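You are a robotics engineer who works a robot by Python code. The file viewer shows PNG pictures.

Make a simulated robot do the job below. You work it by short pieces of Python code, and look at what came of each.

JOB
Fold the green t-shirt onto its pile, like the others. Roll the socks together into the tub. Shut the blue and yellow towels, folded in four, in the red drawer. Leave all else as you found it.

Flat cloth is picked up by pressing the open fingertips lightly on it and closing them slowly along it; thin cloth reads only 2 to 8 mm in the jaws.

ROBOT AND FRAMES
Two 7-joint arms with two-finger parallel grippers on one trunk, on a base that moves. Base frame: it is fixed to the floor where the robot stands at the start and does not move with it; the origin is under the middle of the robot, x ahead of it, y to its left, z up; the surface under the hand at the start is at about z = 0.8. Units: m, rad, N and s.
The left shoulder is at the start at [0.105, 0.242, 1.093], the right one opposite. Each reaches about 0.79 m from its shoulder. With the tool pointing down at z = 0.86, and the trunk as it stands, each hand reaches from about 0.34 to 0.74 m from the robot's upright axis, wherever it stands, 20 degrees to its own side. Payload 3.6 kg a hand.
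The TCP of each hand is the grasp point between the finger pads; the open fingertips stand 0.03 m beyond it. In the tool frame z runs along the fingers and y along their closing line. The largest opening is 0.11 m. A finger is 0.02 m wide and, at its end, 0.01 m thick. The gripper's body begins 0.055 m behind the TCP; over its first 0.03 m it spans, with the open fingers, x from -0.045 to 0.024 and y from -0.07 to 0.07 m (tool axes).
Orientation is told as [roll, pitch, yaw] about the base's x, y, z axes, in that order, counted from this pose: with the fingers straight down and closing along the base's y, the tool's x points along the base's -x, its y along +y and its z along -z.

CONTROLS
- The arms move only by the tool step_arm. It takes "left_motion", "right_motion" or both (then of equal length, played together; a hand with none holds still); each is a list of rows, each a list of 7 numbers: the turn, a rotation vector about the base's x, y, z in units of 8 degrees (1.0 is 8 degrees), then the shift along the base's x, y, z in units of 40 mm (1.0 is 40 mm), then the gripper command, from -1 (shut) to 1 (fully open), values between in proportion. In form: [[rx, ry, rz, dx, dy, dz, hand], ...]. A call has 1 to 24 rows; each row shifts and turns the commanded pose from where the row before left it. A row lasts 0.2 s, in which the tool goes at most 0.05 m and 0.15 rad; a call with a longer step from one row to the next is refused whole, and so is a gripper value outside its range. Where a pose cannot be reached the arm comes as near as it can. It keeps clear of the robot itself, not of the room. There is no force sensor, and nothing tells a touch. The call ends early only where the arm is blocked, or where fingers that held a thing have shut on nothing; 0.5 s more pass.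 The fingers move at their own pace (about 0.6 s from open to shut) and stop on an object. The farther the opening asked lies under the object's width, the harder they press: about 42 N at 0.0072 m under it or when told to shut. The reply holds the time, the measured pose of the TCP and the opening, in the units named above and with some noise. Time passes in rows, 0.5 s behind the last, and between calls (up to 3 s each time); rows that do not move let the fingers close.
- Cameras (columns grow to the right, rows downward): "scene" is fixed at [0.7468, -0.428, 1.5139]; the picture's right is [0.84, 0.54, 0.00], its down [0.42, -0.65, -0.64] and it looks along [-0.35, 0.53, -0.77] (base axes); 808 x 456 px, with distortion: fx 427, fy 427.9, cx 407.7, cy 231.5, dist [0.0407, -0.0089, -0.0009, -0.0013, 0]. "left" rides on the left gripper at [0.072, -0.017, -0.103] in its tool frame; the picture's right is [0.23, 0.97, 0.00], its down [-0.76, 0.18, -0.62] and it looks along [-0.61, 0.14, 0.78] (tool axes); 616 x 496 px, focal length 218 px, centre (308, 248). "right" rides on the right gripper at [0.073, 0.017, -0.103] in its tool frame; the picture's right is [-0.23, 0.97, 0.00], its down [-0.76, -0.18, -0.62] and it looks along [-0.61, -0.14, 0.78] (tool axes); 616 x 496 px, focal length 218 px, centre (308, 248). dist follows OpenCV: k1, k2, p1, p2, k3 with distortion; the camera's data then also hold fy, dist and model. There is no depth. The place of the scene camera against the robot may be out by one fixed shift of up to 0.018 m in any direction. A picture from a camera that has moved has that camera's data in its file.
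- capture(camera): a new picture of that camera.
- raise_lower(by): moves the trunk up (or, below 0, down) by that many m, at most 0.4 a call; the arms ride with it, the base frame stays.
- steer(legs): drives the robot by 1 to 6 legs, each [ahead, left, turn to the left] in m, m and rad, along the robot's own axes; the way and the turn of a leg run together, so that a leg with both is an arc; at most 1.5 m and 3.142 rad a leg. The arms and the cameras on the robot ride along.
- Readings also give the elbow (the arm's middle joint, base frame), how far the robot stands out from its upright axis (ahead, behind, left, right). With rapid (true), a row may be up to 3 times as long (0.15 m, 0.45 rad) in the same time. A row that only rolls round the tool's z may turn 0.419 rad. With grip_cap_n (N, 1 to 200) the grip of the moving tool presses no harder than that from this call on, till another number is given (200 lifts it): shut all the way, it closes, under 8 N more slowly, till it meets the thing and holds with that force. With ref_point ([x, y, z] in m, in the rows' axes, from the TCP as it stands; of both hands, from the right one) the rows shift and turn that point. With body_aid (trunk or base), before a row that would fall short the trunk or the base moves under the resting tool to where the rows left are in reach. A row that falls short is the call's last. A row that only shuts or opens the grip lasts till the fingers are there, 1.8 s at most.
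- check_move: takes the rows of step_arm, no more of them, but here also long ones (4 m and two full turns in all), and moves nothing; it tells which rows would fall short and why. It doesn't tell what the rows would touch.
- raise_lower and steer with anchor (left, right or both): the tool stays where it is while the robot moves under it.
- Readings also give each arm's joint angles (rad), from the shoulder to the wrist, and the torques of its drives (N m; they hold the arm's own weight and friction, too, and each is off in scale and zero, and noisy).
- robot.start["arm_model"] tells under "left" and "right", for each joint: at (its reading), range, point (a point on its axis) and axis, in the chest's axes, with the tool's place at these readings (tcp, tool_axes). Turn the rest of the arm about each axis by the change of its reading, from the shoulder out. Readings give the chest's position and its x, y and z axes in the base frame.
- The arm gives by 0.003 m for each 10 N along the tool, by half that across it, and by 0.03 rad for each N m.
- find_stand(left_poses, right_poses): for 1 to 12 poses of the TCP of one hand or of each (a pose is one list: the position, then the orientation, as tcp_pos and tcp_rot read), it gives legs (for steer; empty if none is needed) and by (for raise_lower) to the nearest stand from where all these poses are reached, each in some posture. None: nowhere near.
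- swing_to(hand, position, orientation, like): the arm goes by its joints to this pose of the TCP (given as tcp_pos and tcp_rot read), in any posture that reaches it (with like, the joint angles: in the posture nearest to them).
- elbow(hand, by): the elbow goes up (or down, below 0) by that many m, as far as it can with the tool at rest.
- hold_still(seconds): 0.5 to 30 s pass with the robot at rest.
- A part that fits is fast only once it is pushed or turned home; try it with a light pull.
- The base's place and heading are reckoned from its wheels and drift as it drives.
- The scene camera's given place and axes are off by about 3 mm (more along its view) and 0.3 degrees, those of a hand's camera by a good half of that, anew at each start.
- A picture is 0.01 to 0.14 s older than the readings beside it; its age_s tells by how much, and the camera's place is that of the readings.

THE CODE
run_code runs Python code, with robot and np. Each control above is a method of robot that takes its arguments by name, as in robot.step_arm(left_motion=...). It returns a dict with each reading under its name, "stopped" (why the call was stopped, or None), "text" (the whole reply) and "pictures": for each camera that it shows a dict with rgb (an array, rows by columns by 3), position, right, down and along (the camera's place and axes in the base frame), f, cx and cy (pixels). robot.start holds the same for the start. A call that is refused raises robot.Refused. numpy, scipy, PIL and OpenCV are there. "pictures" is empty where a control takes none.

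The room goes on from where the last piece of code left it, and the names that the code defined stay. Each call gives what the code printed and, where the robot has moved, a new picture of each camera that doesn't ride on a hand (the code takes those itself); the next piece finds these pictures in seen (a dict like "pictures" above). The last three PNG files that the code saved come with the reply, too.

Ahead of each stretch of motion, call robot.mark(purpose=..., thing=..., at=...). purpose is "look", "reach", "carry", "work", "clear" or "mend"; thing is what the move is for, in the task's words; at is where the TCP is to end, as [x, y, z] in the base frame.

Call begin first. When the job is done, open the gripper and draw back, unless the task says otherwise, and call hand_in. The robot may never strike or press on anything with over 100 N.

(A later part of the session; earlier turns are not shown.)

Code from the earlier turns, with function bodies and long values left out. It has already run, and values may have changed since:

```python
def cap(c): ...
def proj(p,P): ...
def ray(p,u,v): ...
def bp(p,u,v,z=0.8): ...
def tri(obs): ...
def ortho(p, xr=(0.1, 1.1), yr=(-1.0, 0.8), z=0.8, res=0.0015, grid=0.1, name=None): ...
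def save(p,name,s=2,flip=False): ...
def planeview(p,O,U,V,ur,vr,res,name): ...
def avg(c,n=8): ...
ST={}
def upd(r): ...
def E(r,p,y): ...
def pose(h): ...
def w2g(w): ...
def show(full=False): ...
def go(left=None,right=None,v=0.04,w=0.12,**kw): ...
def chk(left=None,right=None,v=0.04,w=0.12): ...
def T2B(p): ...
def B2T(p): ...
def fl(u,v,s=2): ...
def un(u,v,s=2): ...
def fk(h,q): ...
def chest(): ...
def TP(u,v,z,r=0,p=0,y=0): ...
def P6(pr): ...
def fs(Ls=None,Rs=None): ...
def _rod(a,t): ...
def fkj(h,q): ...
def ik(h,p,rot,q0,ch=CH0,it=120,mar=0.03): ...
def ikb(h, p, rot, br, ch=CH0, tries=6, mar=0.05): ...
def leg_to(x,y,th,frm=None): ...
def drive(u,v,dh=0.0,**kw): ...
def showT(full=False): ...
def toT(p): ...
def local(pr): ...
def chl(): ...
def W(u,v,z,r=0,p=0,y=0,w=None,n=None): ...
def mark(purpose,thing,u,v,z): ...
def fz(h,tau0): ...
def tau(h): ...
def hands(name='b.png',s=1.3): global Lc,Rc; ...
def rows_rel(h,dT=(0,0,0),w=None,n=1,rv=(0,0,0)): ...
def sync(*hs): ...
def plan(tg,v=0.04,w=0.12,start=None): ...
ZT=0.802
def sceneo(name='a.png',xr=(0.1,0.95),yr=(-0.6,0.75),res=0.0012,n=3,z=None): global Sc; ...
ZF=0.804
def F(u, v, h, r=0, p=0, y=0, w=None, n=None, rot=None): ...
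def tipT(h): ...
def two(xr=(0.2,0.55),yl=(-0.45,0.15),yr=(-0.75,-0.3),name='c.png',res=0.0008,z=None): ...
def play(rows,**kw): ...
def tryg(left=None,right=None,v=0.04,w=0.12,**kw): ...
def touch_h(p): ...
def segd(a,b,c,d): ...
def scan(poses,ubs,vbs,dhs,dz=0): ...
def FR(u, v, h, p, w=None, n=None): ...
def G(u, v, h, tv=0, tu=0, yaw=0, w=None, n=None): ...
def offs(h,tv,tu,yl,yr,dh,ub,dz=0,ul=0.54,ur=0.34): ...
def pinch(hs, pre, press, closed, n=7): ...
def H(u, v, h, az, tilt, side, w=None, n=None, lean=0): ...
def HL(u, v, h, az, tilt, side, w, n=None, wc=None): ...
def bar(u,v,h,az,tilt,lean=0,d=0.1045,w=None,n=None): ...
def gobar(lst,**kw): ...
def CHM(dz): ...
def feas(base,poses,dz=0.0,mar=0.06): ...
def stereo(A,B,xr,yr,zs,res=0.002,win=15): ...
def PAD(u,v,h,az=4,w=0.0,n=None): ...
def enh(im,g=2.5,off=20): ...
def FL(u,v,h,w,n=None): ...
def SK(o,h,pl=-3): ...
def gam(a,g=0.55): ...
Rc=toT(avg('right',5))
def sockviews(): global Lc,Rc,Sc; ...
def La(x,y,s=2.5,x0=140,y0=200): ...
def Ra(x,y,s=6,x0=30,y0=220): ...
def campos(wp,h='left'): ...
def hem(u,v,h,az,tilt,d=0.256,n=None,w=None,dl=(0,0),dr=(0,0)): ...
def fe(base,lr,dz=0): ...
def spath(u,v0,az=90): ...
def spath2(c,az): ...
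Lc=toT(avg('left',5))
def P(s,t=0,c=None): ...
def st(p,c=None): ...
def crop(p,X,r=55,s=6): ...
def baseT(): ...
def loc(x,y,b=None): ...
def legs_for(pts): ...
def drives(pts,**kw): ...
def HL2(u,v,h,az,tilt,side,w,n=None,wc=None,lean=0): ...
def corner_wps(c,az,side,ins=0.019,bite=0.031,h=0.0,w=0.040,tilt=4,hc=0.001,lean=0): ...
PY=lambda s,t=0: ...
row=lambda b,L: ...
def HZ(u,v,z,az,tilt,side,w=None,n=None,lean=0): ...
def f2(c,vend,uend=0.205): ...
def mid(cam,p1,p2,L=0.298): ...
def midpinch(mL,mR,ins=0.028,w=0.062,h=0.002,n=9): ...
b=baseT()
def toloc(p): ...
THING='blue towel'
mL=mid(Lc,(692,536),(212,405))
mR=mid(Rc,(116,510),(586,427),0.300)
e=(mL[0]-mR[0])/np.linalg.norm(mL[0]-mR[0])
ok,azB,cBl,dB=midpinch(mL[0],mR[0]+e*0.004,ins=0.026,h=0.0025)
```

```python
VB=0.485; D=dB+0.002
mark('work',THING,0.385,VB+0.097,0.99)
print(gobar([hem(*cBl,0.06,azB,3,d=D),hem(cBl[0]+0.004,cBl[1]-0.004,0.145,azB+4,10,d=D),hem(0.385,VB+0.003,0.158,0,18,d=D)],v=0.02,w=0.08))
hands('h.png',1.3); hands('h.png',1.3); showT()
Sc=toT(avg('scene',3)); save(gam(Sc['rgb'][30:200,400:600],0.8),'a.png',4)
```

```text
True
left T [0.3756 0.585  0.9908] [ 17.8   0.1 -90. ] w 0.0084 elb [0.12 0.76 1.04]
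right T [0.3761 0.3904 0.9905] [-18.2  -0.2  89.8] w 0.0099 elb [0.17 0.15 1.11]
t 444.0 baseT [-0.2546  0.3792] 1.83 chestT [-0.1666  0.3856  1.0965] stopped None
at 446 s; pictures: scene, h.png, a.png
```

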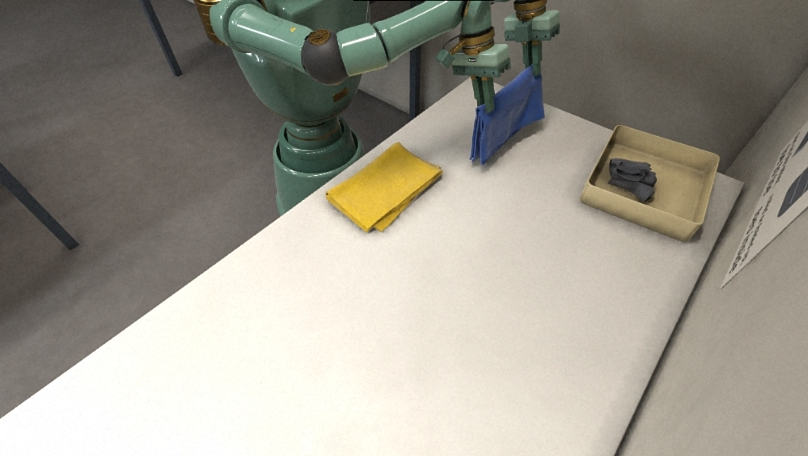

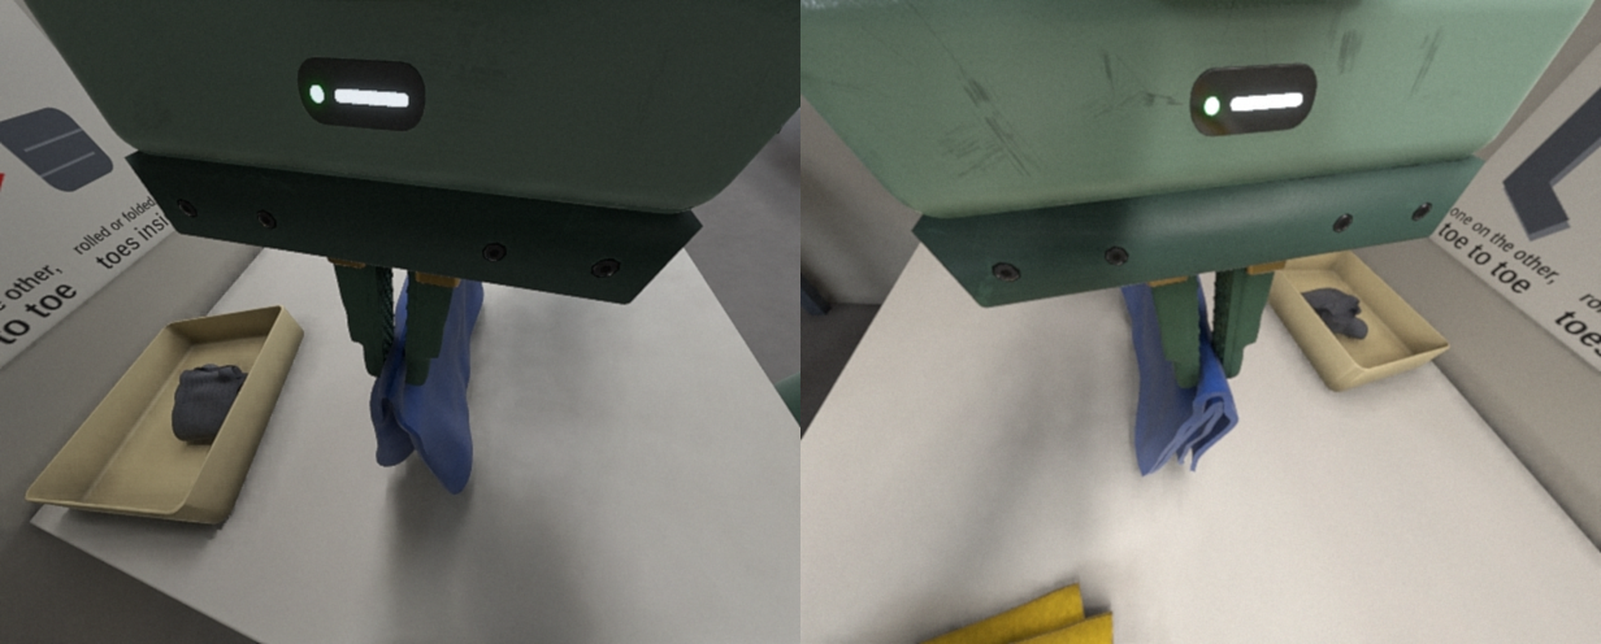

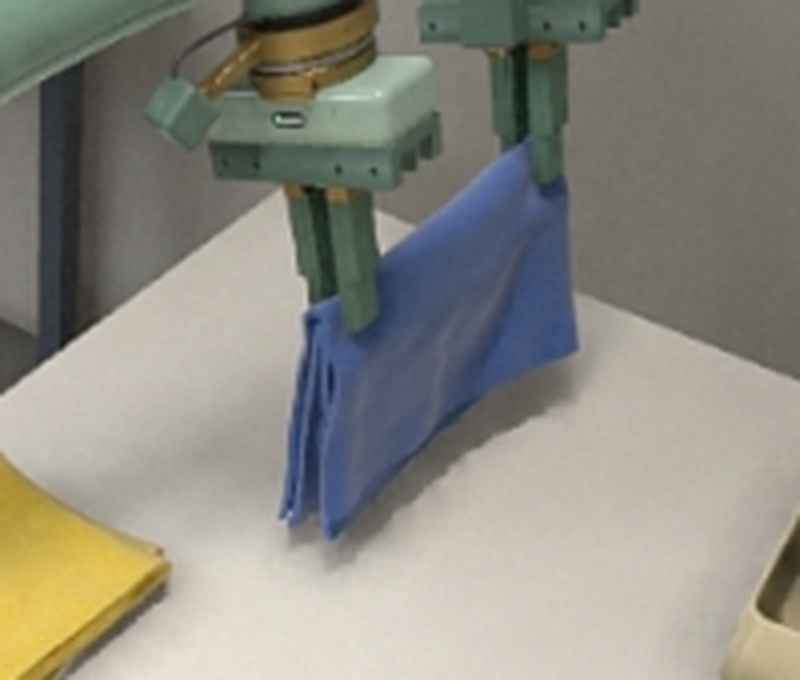

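```python
mark('work',THING,0.195,VB+0.097,0.85)
ok=gobar([hem(0.370,VB+0.002,0.126,0,26,d=D),hem(0.333,VB,0.113,0,30,d=D),hem(0.273,VB,0.072,0,32,d=D),hem(0.209,VB,0.024,0,33,d=D)],v=0.022,w=0.1); print(ok)
hands('h.png',1.3); showT()
Sc=toT(avg('scene',3)); save(gam(Sc['rgb'][60:200,390:570],0.8),'a.png',5)
```

```text
True
left T [0.1917 0.5813 0.8537] [ 32.9   0.1 -90.1] w 0.0084 elb [-0.    0.84  0.93]
right T [0.193  0.3869 0.8531] [-33.1  -0.3  90.1] w 0.009 elb [0.17 0.11 1.04]
t 449.1 baseT [-0.2546  0.3792] 1.83 chestT [-0.1671  0.385   1.0976] stopped None
at 449 s; pictures: scene, h.png, a.png
```

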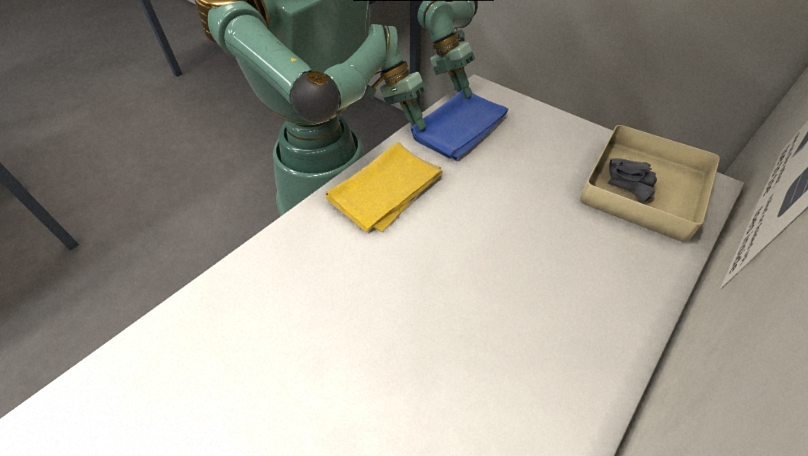

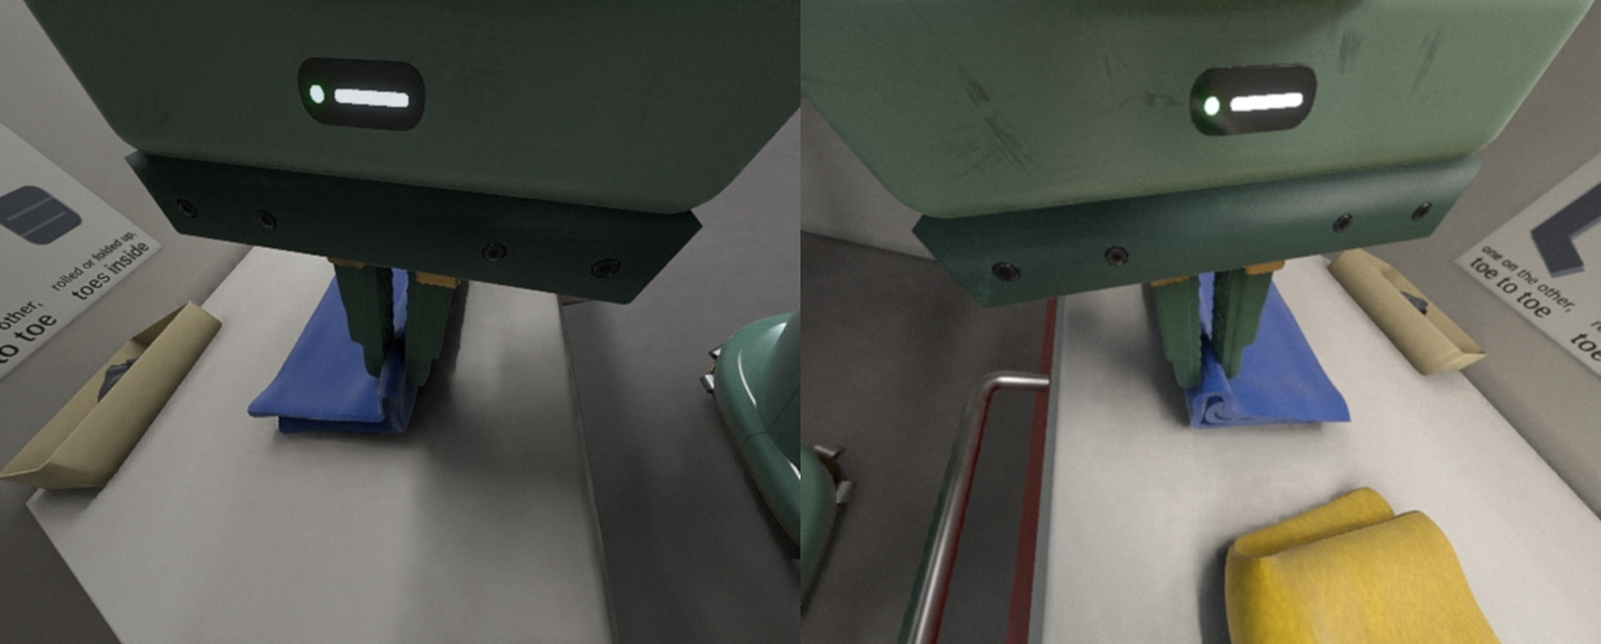

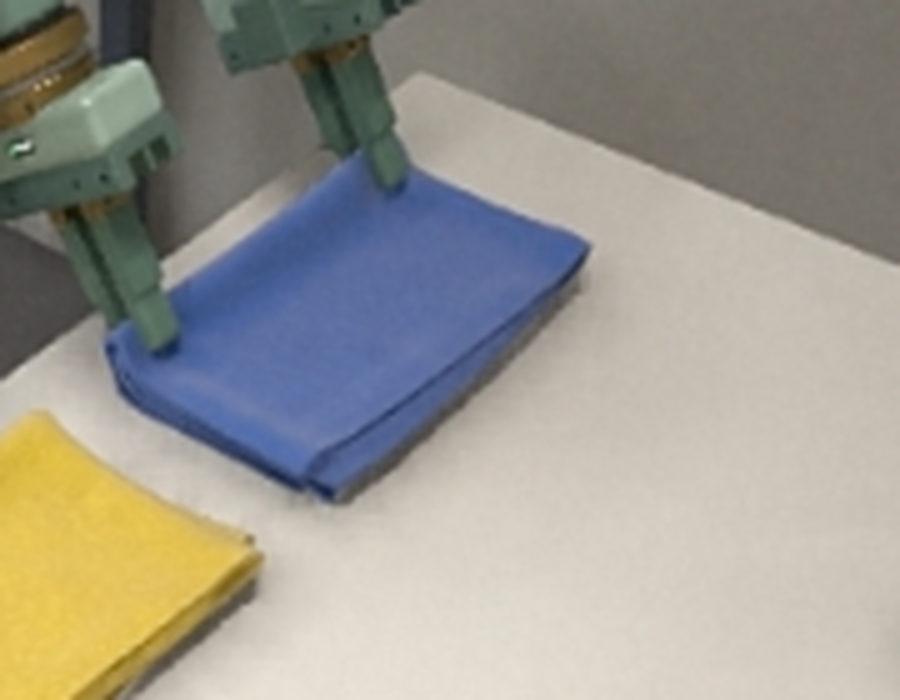

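```python
RH1=toT(avg('right',4))
mark('clear',THING,0.21,VB+0.1,0.94)
print(gobar([hem(0.208,VB,0.027,0,33,d=D,w=0.034,n=3),hem(0.192,VB,0.06,0,26,d=D,w=0.044,n=3),hem(0.205,VB,0.10,0,18,d=D,w=0.05)],v=0.03))
hands('h.png',1.3); showT(); RH2=toT(avg('right',4))
im=sceneo(None,xr=(0.1,0.5),yr=(0.0,0.7),res=0.0006,n=5,z=ZT+0.012); save(gam(im,0.85),'a.png',1)
two((0.08,0.45),(0.25,0.68),(0.22,0.65),'c.png',res=0.0006,z=ZT+0.012)
```

```text
True
left T [0.1954 0.5818 0.9325] [ 18.2   0.2 -90.1] w 0.0505 elb [0.06 0.84 1.01]
right T [0.1958 0.387  0.9323] [-18.   -0.1  90.2] w 0.0499 elb [0.17 0.1  1.1 ]
t 451.1 baseT [-0.2546  0.3791] 1.95 chestT [-0.1671  0.3853  1.0973] stopped None
at 451 s; pictures: scene, h.png, a.png, c.png
```

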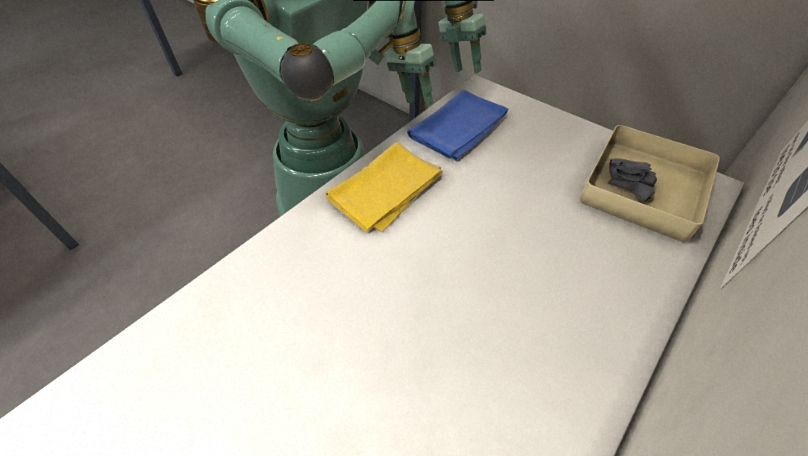

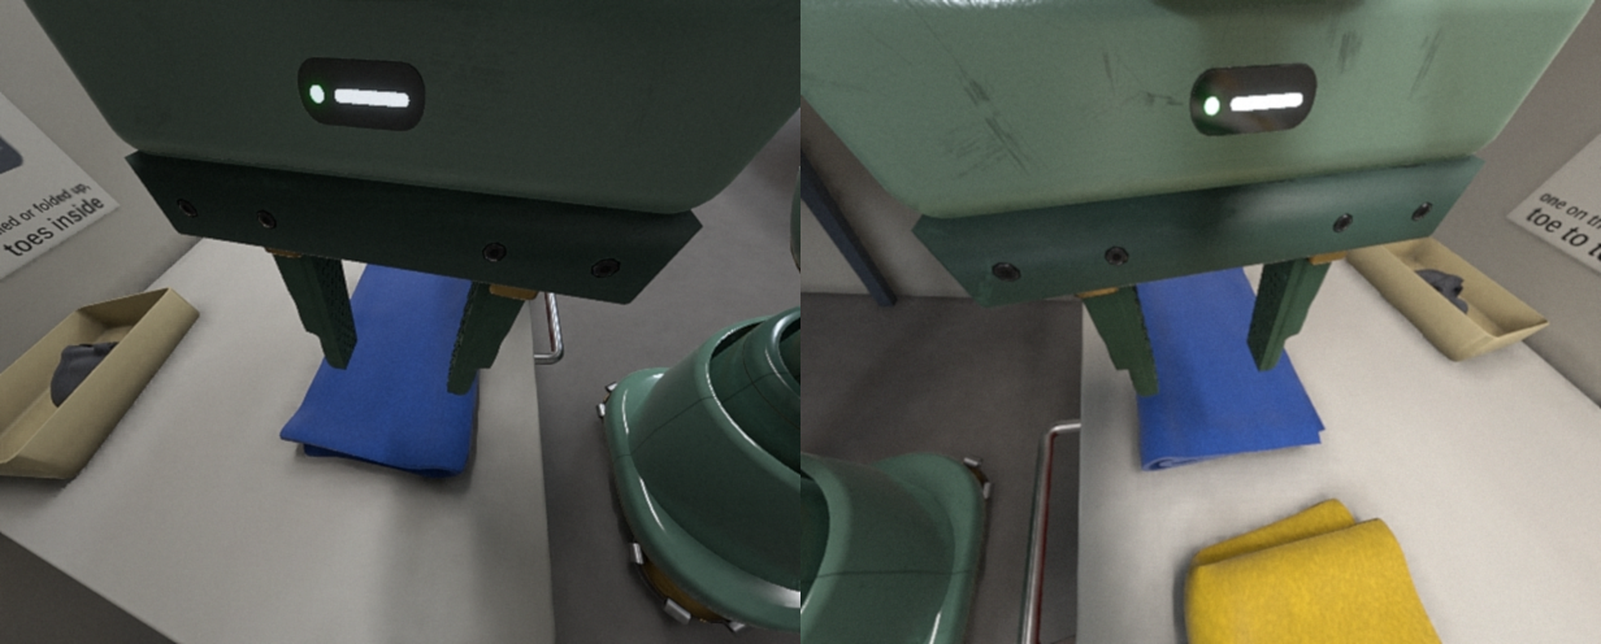

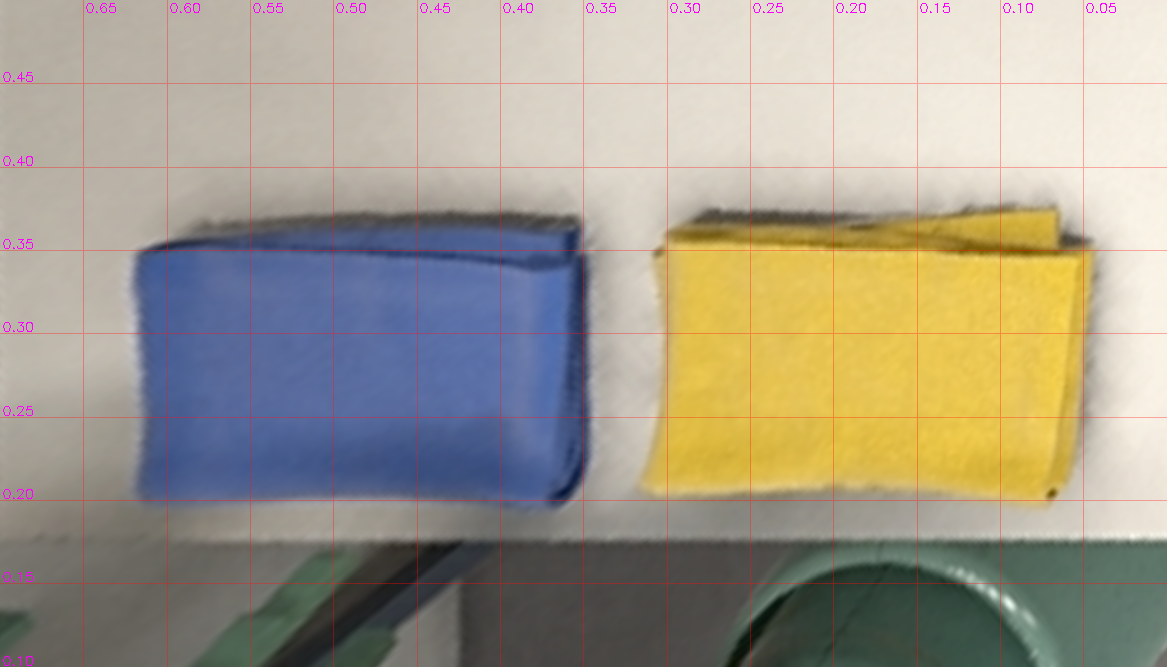

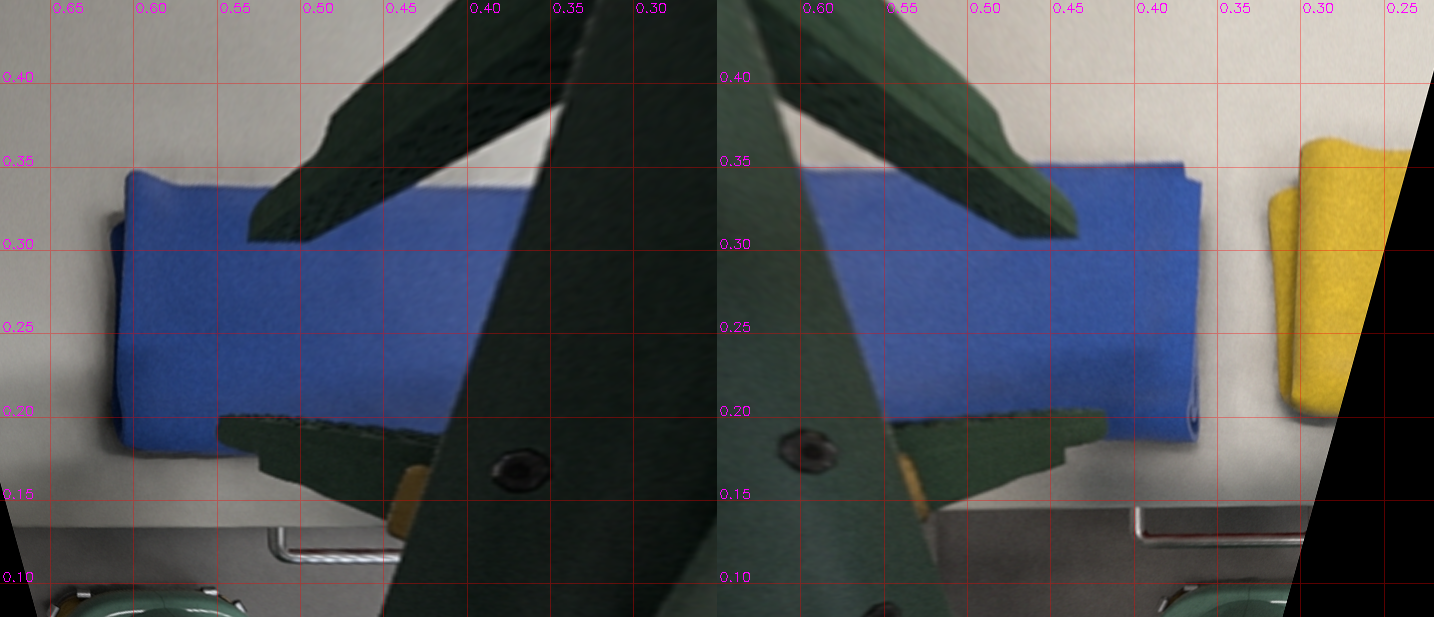

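```python
print('bend R-R',tri([(RH1,*fl(192,385,1.3)),(RH2,*fl(249,432,1.3))]),'L-R',tri([(Lc,*fl(556,355,1.3)),(RH2,*fl(249,432,1.3))]))
for z in (0.70,0.707,0.714): print(z,'bar',[bp(RH1,*fl(x,y,1.3),z).round(3) for x,y in [(170,440),(117,630)]],[bp(RH2,*fl(x,y,1.3),z).round(3) for x,y in [(243,480),(228,630)]])
print('edge',[bp(RH2,*fl(x,y,1.3),ZT).round(3) for x,y in [(282,320),(280,500),(278,640)]])
for hand,side,vg in (('right',-1,0.32),('left',1,0.37)):
  for ub in (-0.56,-0.60):
    for tilt in (35,45,55):
        out=[feas((ub,0.21,0),{hand:HZ(u,vg,0.695,0,tilt,side)}) for u in (0.115,0.0,-0.1,-0.19)]
        print(hand,ub,tilt,[o[0] for o in out])
save(gam(RH1['rgb'][::-1,::-1][230:496,40:260],0.7),'a.png',3)
```

```text
bend R-R (array([0.1183, 0.4348, 0.7108]), [0.0015368343064604082, 0.0015368343064603885]) L-R (array([0.1097, 0.4379, 0.7064]), [0.006808401996966073, 0.006808401996966034])
0.7 bar [array([0.115, 0.4  , 0.7  ]), array([0.114, 0.315, 0.7  ])] [array([0.115, 0.395, 0.7  ]), array([0.115, 0.297, 0.7  ])]
0.707 bar [array([0.115, 0.398, 0.707]), array([0.114, 0.315, 0.707])] [array([0.116, 0.393, 0.707]), array([0.115, 0.297, 0.707])]
0.714 bar [array([0.115, 0.395, 0.714]), array([0.114, 0.315, 0.714])] [array([0.116, 0.392, 0.714]), array([0.116, 0.298, 0.714])]
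edge [array([0.145, 0.505, 0.802]), array([0.147, 0.354, 0.802]), array([0.148, 0.292, 0.802])]
right -0.56 35 [False, True, True, True]
right -0.56 45 [False, True, True, True]
right -0.56 55 [False, True, True, True]
right -0.6 35 [False, True, True, True]
right -0.6 45 [False, True, True, True]
right -0.6 55 [False, True, True, True]
left -0.56 35 [True, True, True, True]
left -0.56 45 [True, True, True, True]
left -0.56 55 [True, True, True, True]
left -0.6 35 [True, True, True, True]
left -0.6 45 [True, True, True, True]
left -0.6 55 [True, True, True, True]
at 451 s; pictures: a.png
```

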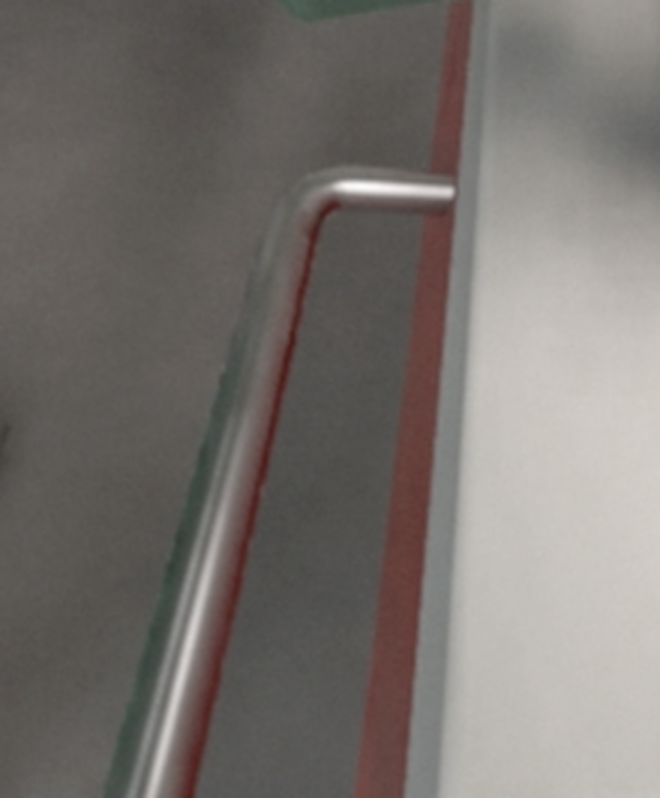

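```python
mark('reach','red drawer',0.095,0.36,0.725)
drives([(-0.33,0.285,1),(-0.585,0.205,0)]); showT()
print(tryg(left=[HZ(-0.02,0.385,0.83,0,35,1,0.04),HZ(0.055,0.365,0.755,0,50,1,0.04)],v=0.04))
hands('h.png',1.3); showT(True); LD1=toT(avg('left',4))
```

```text
left T [-0.1292  0.3917  0.9318] [ 18.1   0.  -92. ] w 0.0505 elb [-0.26  0.66  1.01]
right T [-0.1351  0.1967  0.9318] [-18.1  -0.1  88.2] w 0.0499 elb [-0.17 -0.09  1.1 ]
t 453.9 baseT [-0.5853  0.2071] 0.0 chestT [-0.4982  0.2078  1.097 ] stopped None
True
left T [0.0315 0.3633 0.7742] [ 49.9   0.  -90.3] w 0.0394 elb [-0.29  0.59  0.88]
   q [0.909, 0.552, -1.019, 1.785, 0.513, -1.431, -0.091] tau [11.38, 2.02, 6.02, 4.57, -0.75, -0.08, -0.19]
right T [-0.1355  0.1962  0.9323] [-18.1  -0.1  88.1] w 0.0499 elb [-0.17 -0.09  1.1 ]
   q [1.827, 0.269, -1.517, 2.023, 1.997, -2.068, 0.887] tau [14.06, 0.45, 7.44, -0.2, -0.08, -0.18, -0.02]
t 456.4 baseT [-0.5848  0.2072] 0.0 chestT [-0.4986  0.2073  1.0969] stopped None
at 456 s; pictures: scene, h.png
```

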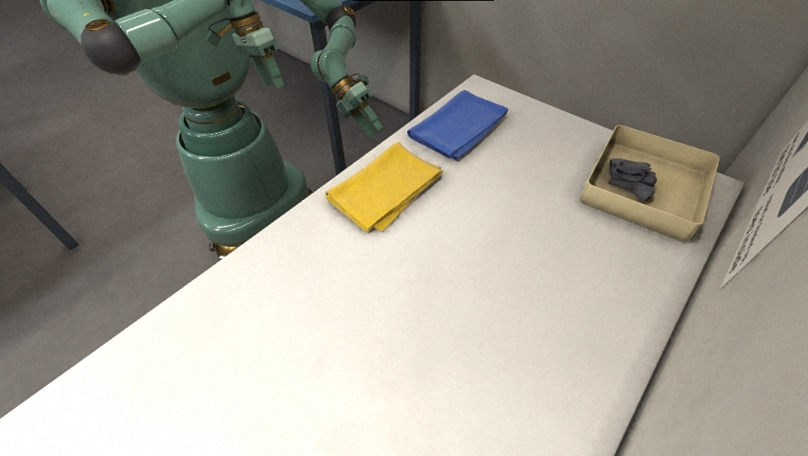

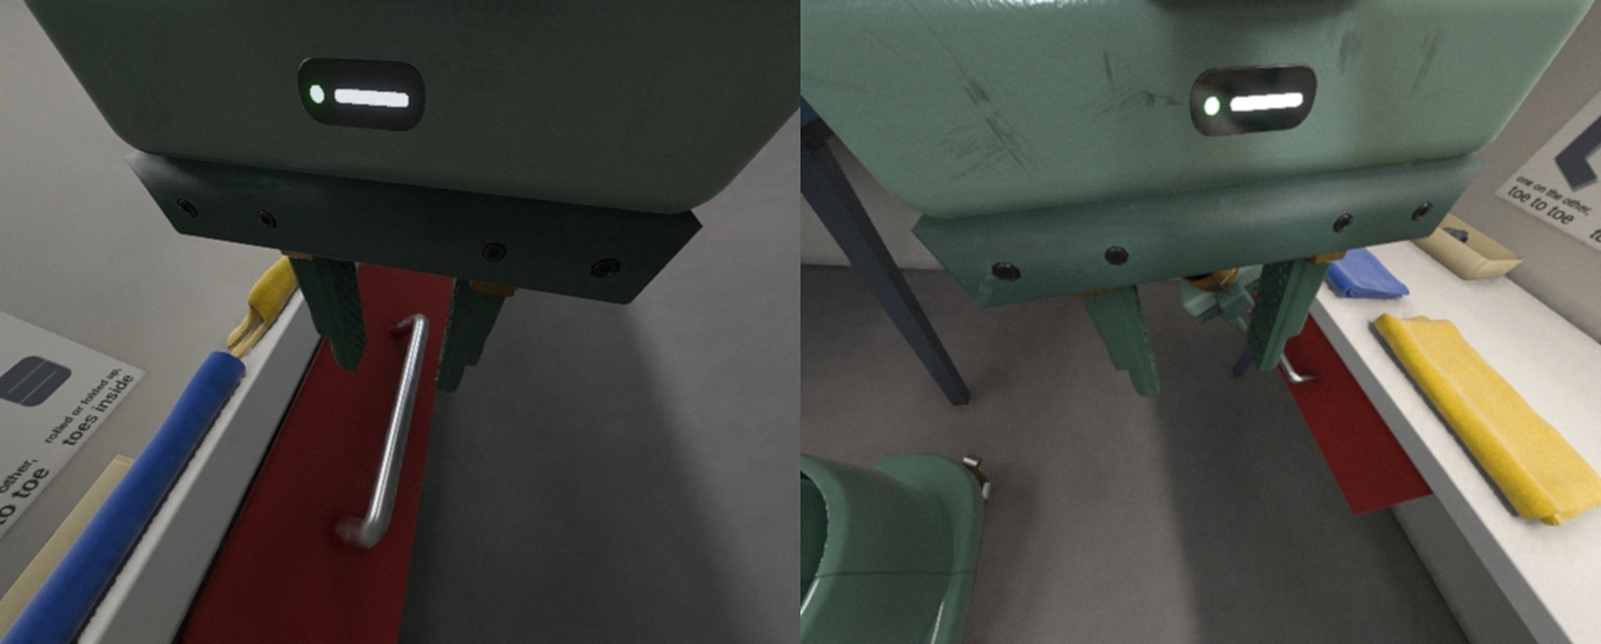

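```python
print('bend',tri([(Lc,*fl(422,321,1.3)),(Rc,*fl(496,379,1.3))]))
for z in (0.70,0.705,0.71,0.715):
    a,b,c,d=[bp(Lc,*fl(*q,1.3),z) for q in [(347,528),(399,327),(385,485),(416,350)]]; print(z,a.round(3),b.round(3),round(np.linalg.norm(a-b),4),c.round(3),d.round(3))
print('leg foot',bp(Rc,*fl(160,403,1.3),0))
Sc=toT(avg('scene',3)); X=bp(Rc,*fl(160,403,1.3),0)
d=ray(Sc,314,23); o=Sc['position']; k=(X[1]-0.02-o[1])/d[1]; print('side table corner (underside)',o+k*d)
rows=plan({'left':[HZ(0.121,0.36,0.697,0,50,1),HZ(-0.18,0.36,0.697,0,42,1)]},0.04,0.12)
print(robot.check_move(left_motion=rows['left'])['text'])
```

```text
bend (array([0.1103, 0.2728, 0.7136]), [0.004452282301476199, 0.004452282301476181])
0.7 [0.154 0.433 0.7  ] [0.162 0.247 0.7  ] 0.186 [0.121 0.405 0.7  ] [0.121 0.293 0.7  ]
0.705 [0.146 0.433 0.705] [0.154 0.254 0.705] 0.1788 [0.114 0.406 0.705] [0.114 0.299 0.705]
0.71 [0.137 0.433 0.71 ] [0.145 0.262 0.71 ] 0.1716 [0.107 0.408 0.71 ] [0.107 0.305 0.71 ]
0.715 [0.129 0.433 0.715] [0.137 0.269 0.715] 0.1644 [0.1   0.409 0.715] [0.1   0.31  0.715]
leg foot [-0.5267  0.6587  0.    ]
side table corner (underside) [-0.4531  0.6387  0.8013]
every row is in reach
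at 456 s; pictures: scene
```

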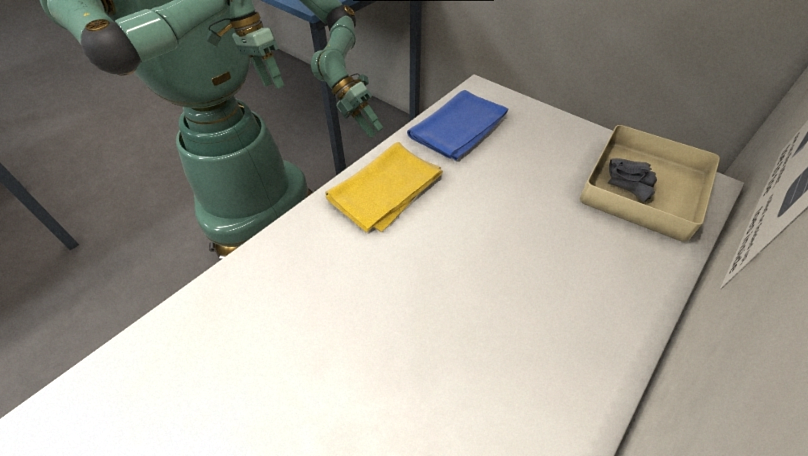

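```python
VH=0.355
mark('reach','red drawer',0.096,VH,0.718)
print(tryg(left=[HZ(0.095,VH,0.72,0,50,1,0.036),HZ(0.118,VH,0.700,0,50,1,0.036,n=3)],v=0.02))
r=robot.elbow(hand='left',by=0.12); upd(r); sync('left')
hands('h.png',1.3); showT(True); print(tipT('left')+[0,0,ZF])
print('bar',[bp(Lc,*fl(x,y,1.3),0.712).round(3) for x,y in [(385,485)]])
```

```text
True
left T [0.0944 0.3538 0.7189] [ 49.9   0.2 -90.2] w 0.0363 elb [-0.2   0.55  1.  ]
   q [1.536, 0.41, -1.995, 1.353, 0.569, -0.981, 0.447] tau [14.82, 0.77, 6.83, 0.82, -0.55, -0.26, -0.25]
right T [-0.1356  0.1962  0.9319] [-18.1  -0.1  88.2] w 0.0499 elb [-0.17 -0.09  1.1 ]
   q [1.826, 0.269, -1.517, 2.021, 1.995, -2.068, 0.887] tau [14.42, 0.69, 7.5, -0.09, -0.03, -0.17, -0.01]
t 459.7 baseT [-0.5848  0.2072] 0.0 chestT [-0.4986  0.2074  1.0973] stopped None
[0.1173 0.3538 0.6996]
bar [array([0.091, 0.412, 0.712])]
at 460 s; pictures: scene, h.png
```

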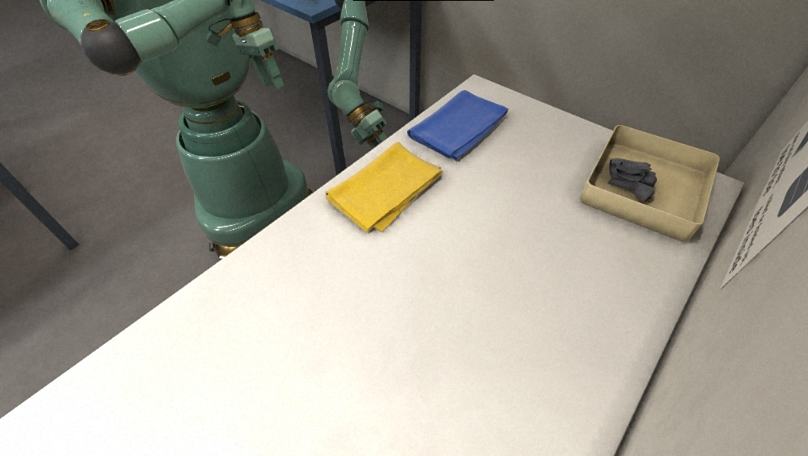

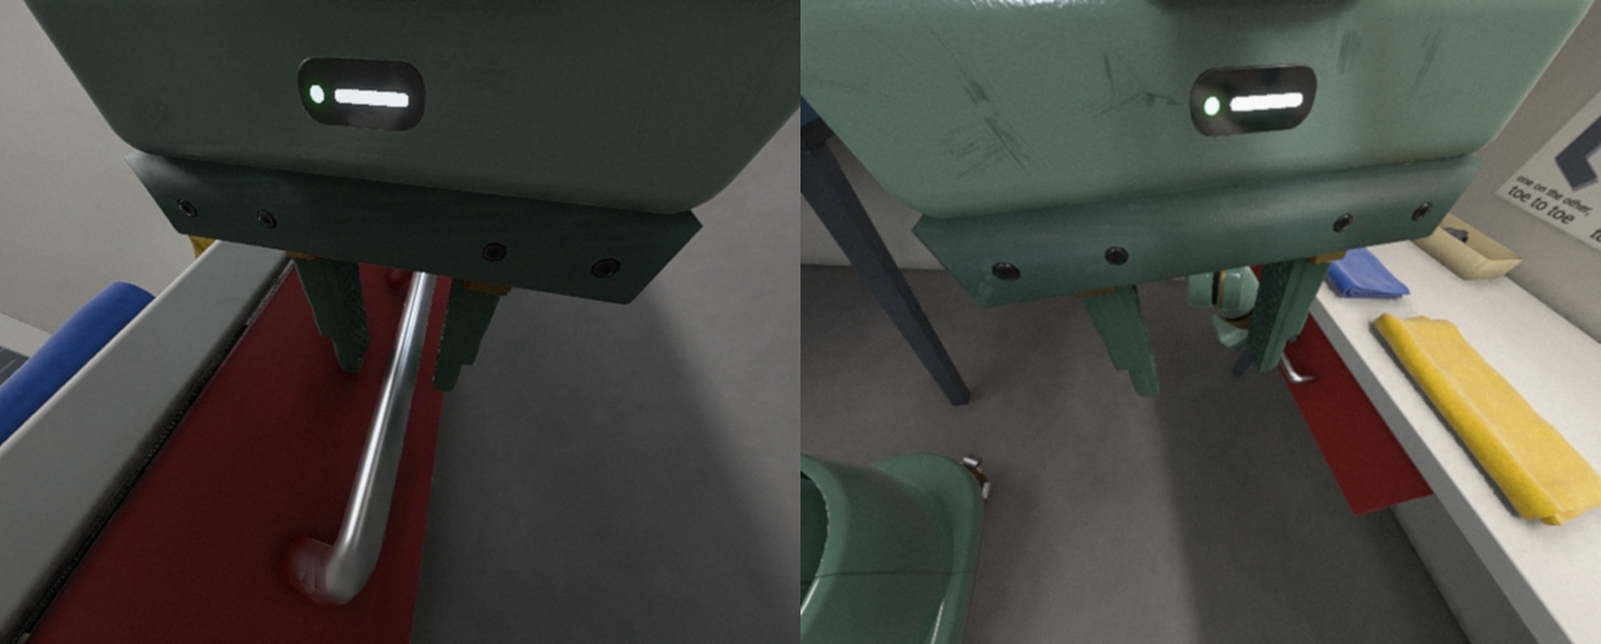

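```python
def plane(cam,p,q): 
    n=np.cross(ray(cam,*fl(*p,1.3)),ray(cam,*fl(*q,1.3))); return n,n@cam['position']
n1,d1=plane(LD1,(385,485),(416,350)); n2,d2=plane(Lc,(368,500),(413,320))
print('bar at',np.linalg.solve(np.array([n1,n2,[0,1,0]]),[d1,d2,VH]))
t0=tau('left')
go(left=[HZ(0.118,VH,0.700,0,50,1,0.0,n=1)],grip_cap_n=30)
print('width',ST['left_width'],'force',fz('left',t0).round(1),tipT('left')+[0,0,ZF])
mark('work','red drawer',-0.2,VH,0.718)
t0=tau('left')
print(tryg(left=[HZ(0.08,VH,0.700,0,50,1)],v=0.013))
print('width',ST['left_width'],'force',fz('left',t0).round(1),tipT('left')+[0,0,ZF])
hands('h.png',1.3); showT(True)
```

```text
bar at [0.1633 0.355  0.6695]
width 0.0139 force [-7.8  0.2 -5.8] [0.1152 0.3547 0.6968]
True
width 0.0139 force [11.8 -1.5 -4.8] [0.0811 0.3545 0.6969]
left T [0.0582 0.3545 0.7163] [ 49.7  -0.5 -89.5] w 0.0139 elb [-0.21  0.57  0.99]
   q [1.503, 0.482, -1.965, 1.522, 0.536, -1.117, 0.532] tau [18.72, 1.02, 9.6, 1.47, -2.06, -1.17, -0.59]
right T [-0.1347  0.1963  0.9319] [-18.   -0.1  88.1] w 0.0499 elb [-0.17 -0.09  1.1 ]
   q [1.827, 0.269, -1.517, 2.023, 1.997, -2.066, 0.887] tau [13.95, 0.01, 7.14, -0.37, -0.14, -0.18, 0.02]
t 461.9 baseT [-0.5848  0.2072] 0.0 chestT [-0.4975  0.2075  1.0974] stopped None
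at 462 s; pictures: scene, h.png
```

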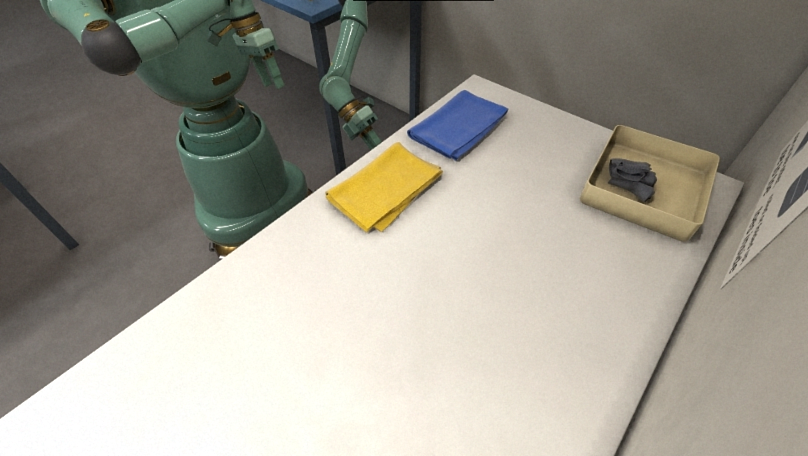

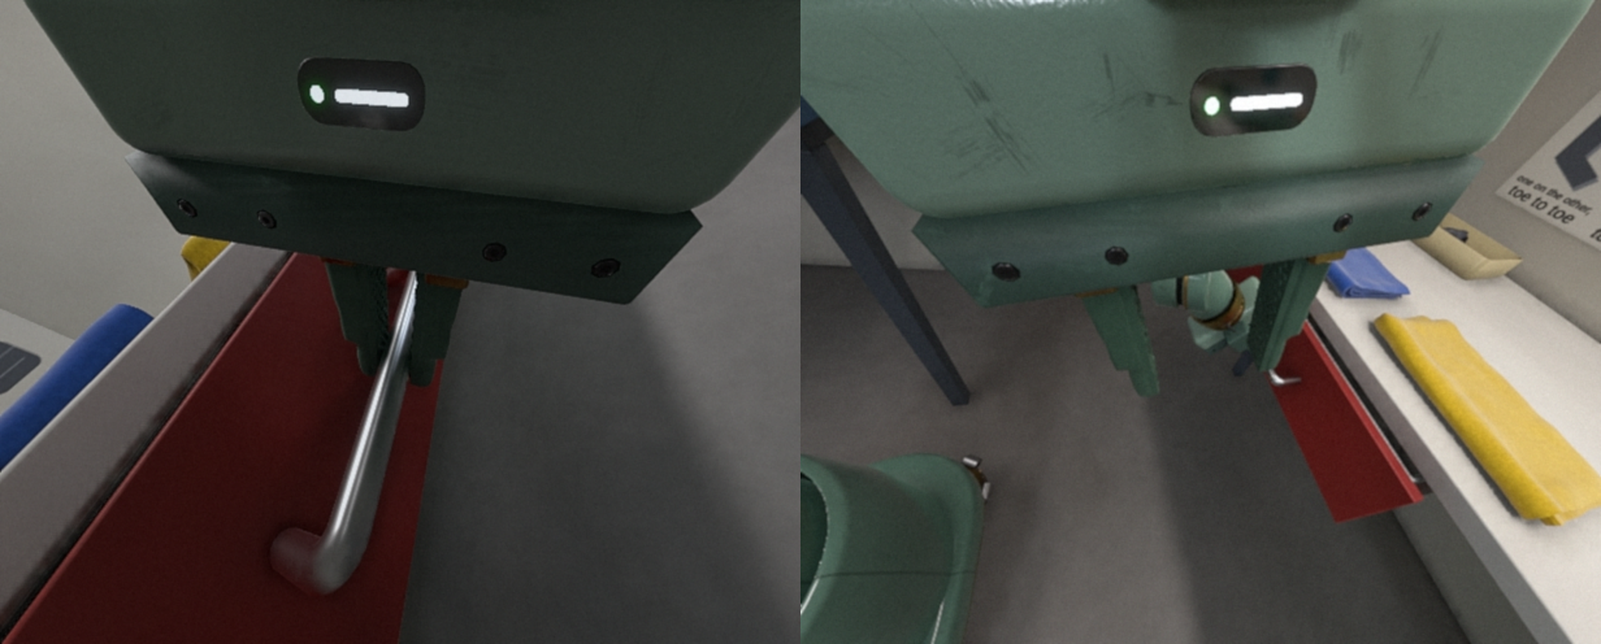

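```python
t0=tau('left')
print(tryg(left=[HZ(-0.10,VH-0.001,0.6975,0,50,1)],v=0.025))
print('width',ST['left_width'],tipT('left')+[0,0,ZF])
hands('h.png',1.3); showT(True)
```

```text
True
width 0.0139 [-0.0996  0.3533  0.6976]
left T [-0.1226  0.3532  0.7169] [ 50.1  -0.5 -89.5] w 0.0139 elb [-0.26  0.62  0.95]
   q [1.293, 0.663, -1.983, 2.126, 0.457, -1.749, 0.887] tau [10.14, 3.19, 6.01, 4.12, -1.25, -1.3, -0.59]
right T [-0.1356  0.1959  0.9321] [-18.1  -0.1  88.2] w 0.0499 elb [-0.17 -0.09  1.1 ]
   q [1.826, 0.269, -1.517, 2.021, 1.995, -2.066, 0.887] tau [13.27, -0.03, 7.11, -0.3, -0.17, -0.18, 0.02]
t 463.9 baseT [-0.5849  0.2072] 0.0 chestT [-0.4988  0.2072  1.0974] stopped None
at 464 s; pictures: scene, h.png
```

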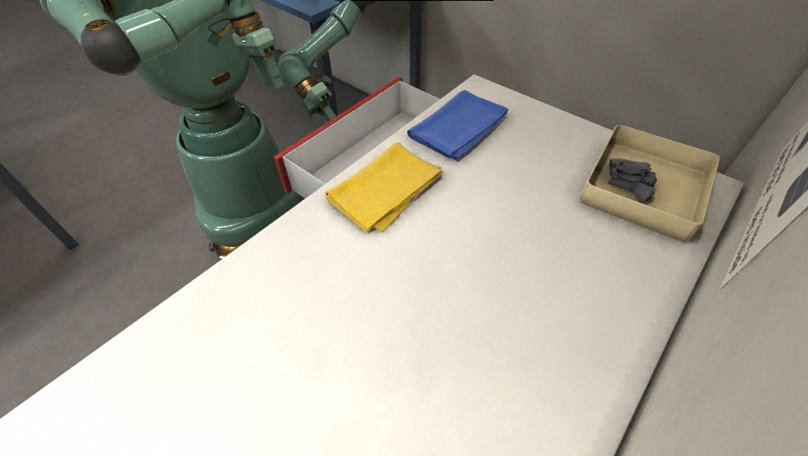

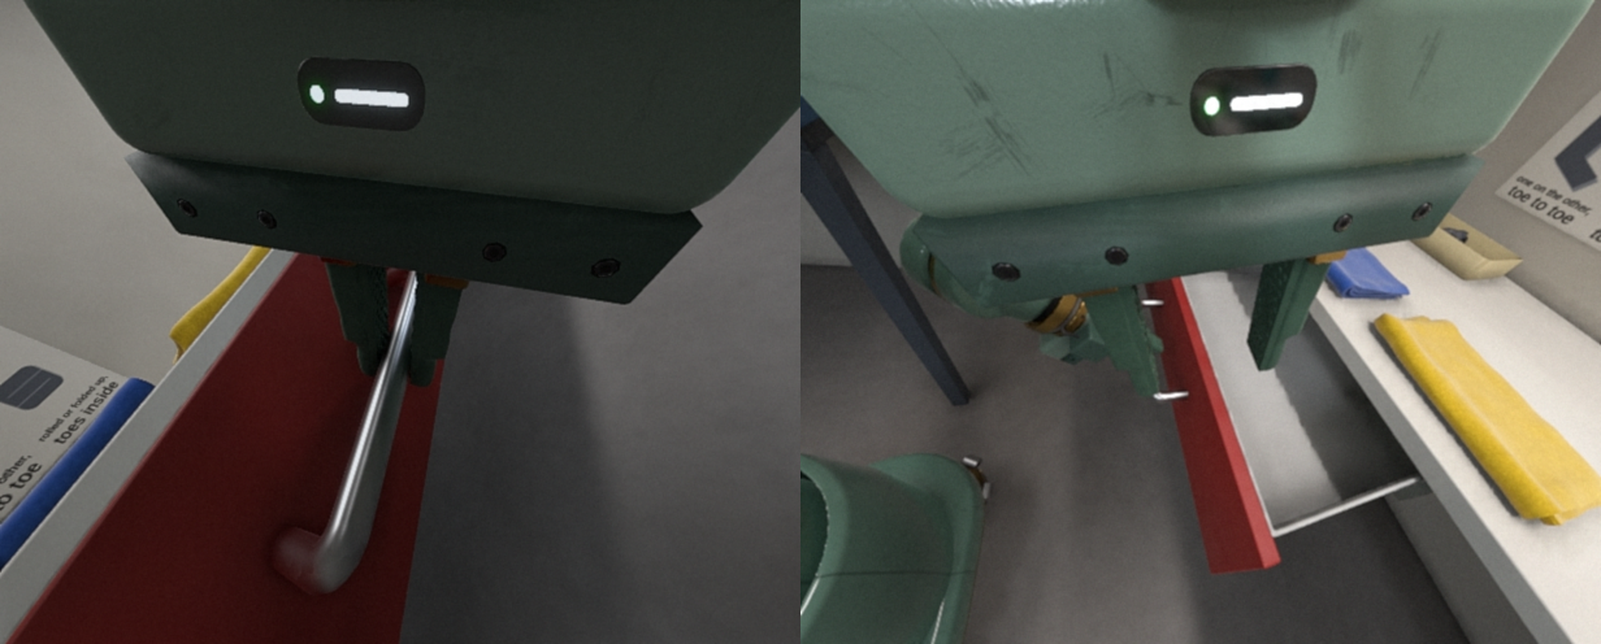

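```python
for u in (-0.117,-0.134,-0.151,-0.168,-0.185):
    t0=tau('left')
    ok=tryg(left=[HZ(u,VH-0.0015,0.6975,0,50,1,n=1)])
    f=fz('left',t0); t=tipT('left'); print(u,ok,ST['left_width'],f.round(1),t.round(4),B2T(ST['left_elbow']).round(2))
    if not ok or t[0]-u>0.003 or f[0]>12: break
hands('h.png',1.3); showT(True)
```

```text
-0.117 True 0.0139 [ 1.7 -0.3  0.1] [-0.1169  0.3533 -0.1065] [-0.26  0.62  0.95]
-0.134 True 0.0139 [2.2 0.  0.8] [-0.134   0.353  -0.1064] [-0.27  0.62  0.94]
-0.151 True 0.0139 [0.7 0.1 0.7] [-0.1511  0.3528 -0.1065] [-0.27  0.62  0.93]
-0.168 True 0.0139 [-1.8  3.1  2.7] [-0.168   0.3527 -0.1062] [-0.28  0.62  0.92]
-0.185 True 0.0139 [ 4.  -3.  -2.7] [-0.1851  0.3526 -0.1062] [-0.29  0.62  0.92]
left T [-0.2081  0.3527  0.7171] [ 50.1  -0.6 -89.6] w 0.0139 elb [-0.29  0.62  0.92]
   q [1.105, 0.682, -2.009, 2.302, 0.408, -2.054, 1.028] tau [6.62, 2.72, 3.79, 5.31, -0.89, -0.91, -0.49]
right T [-0.1359  0.196   0.9323] [-18.1  -0.1  88.2] w 0.0499 elb [-0.17 -0.09  1.1 ]
   q [1.826, 0.269, -1.517, 2.021, 1.995, -2.066, 0.887] tau [13.91, 0.34, 7.11, -0.28, -0.2, -0.18, 0.01]
t 466.9 baseT [-0.5849  0.2072] 0.0 chestT [-0.4991  0.2073  1.0975] stopped None
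at 467 s; pictures: scene, h.png
```

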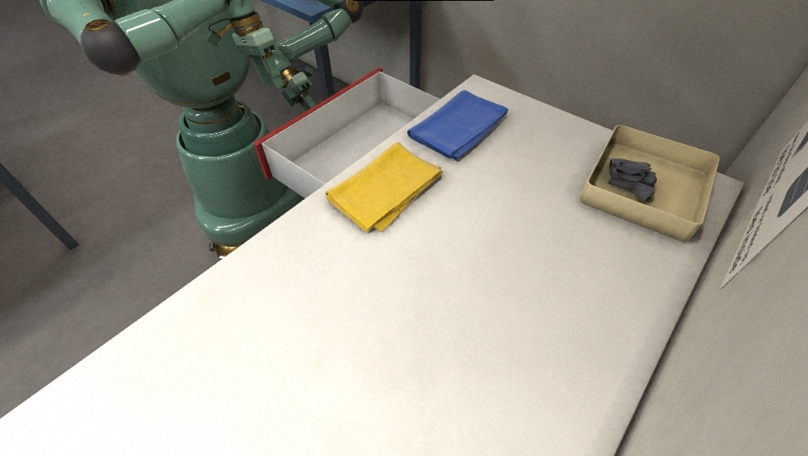

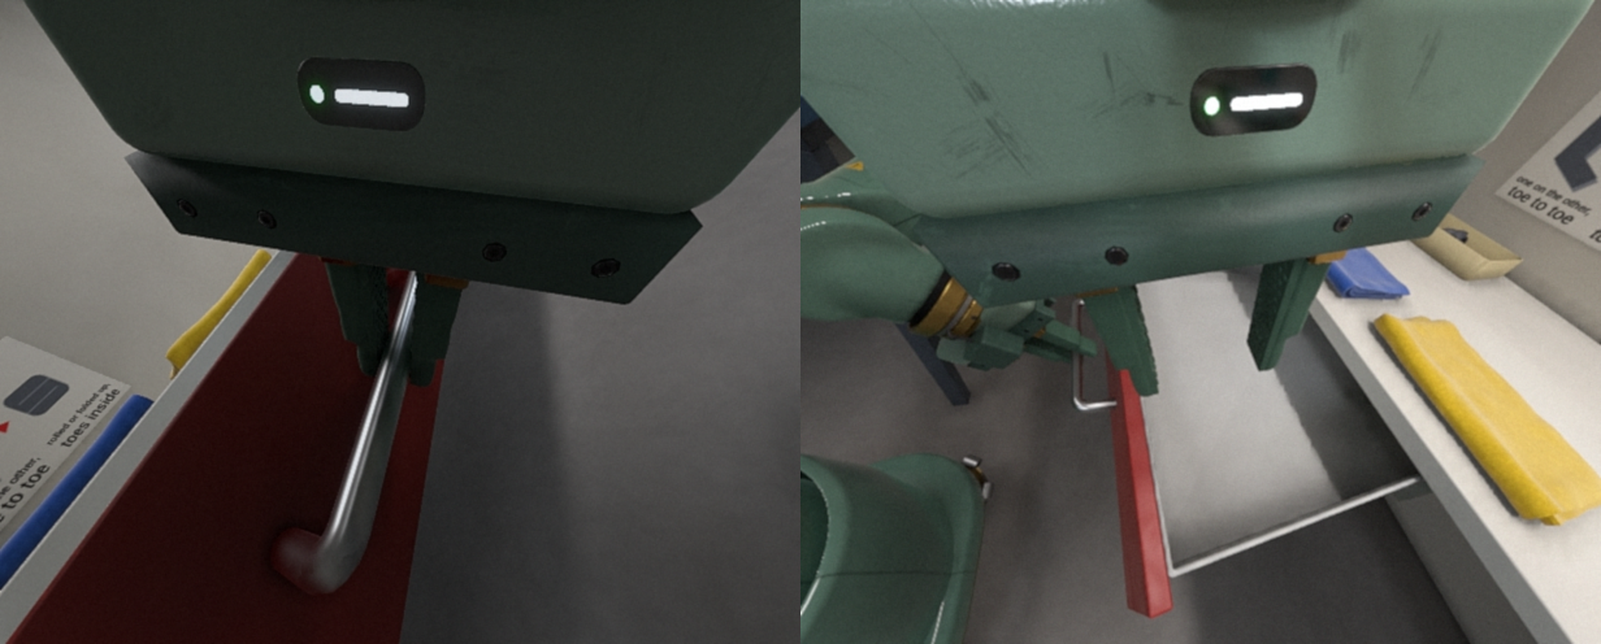

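```python
Sc=toT(avg('scene',8)); save(gam(Sc['rgb'][55:215,245:455],0.8),'a.png',6)
RD=toT(avg('right',5)); save(gam(RD['rgb'][::-1,::-1][300:496,230:520],0.8),'b.png',4)
```

```text
at 467 s; pictures: a.png, b.png
```

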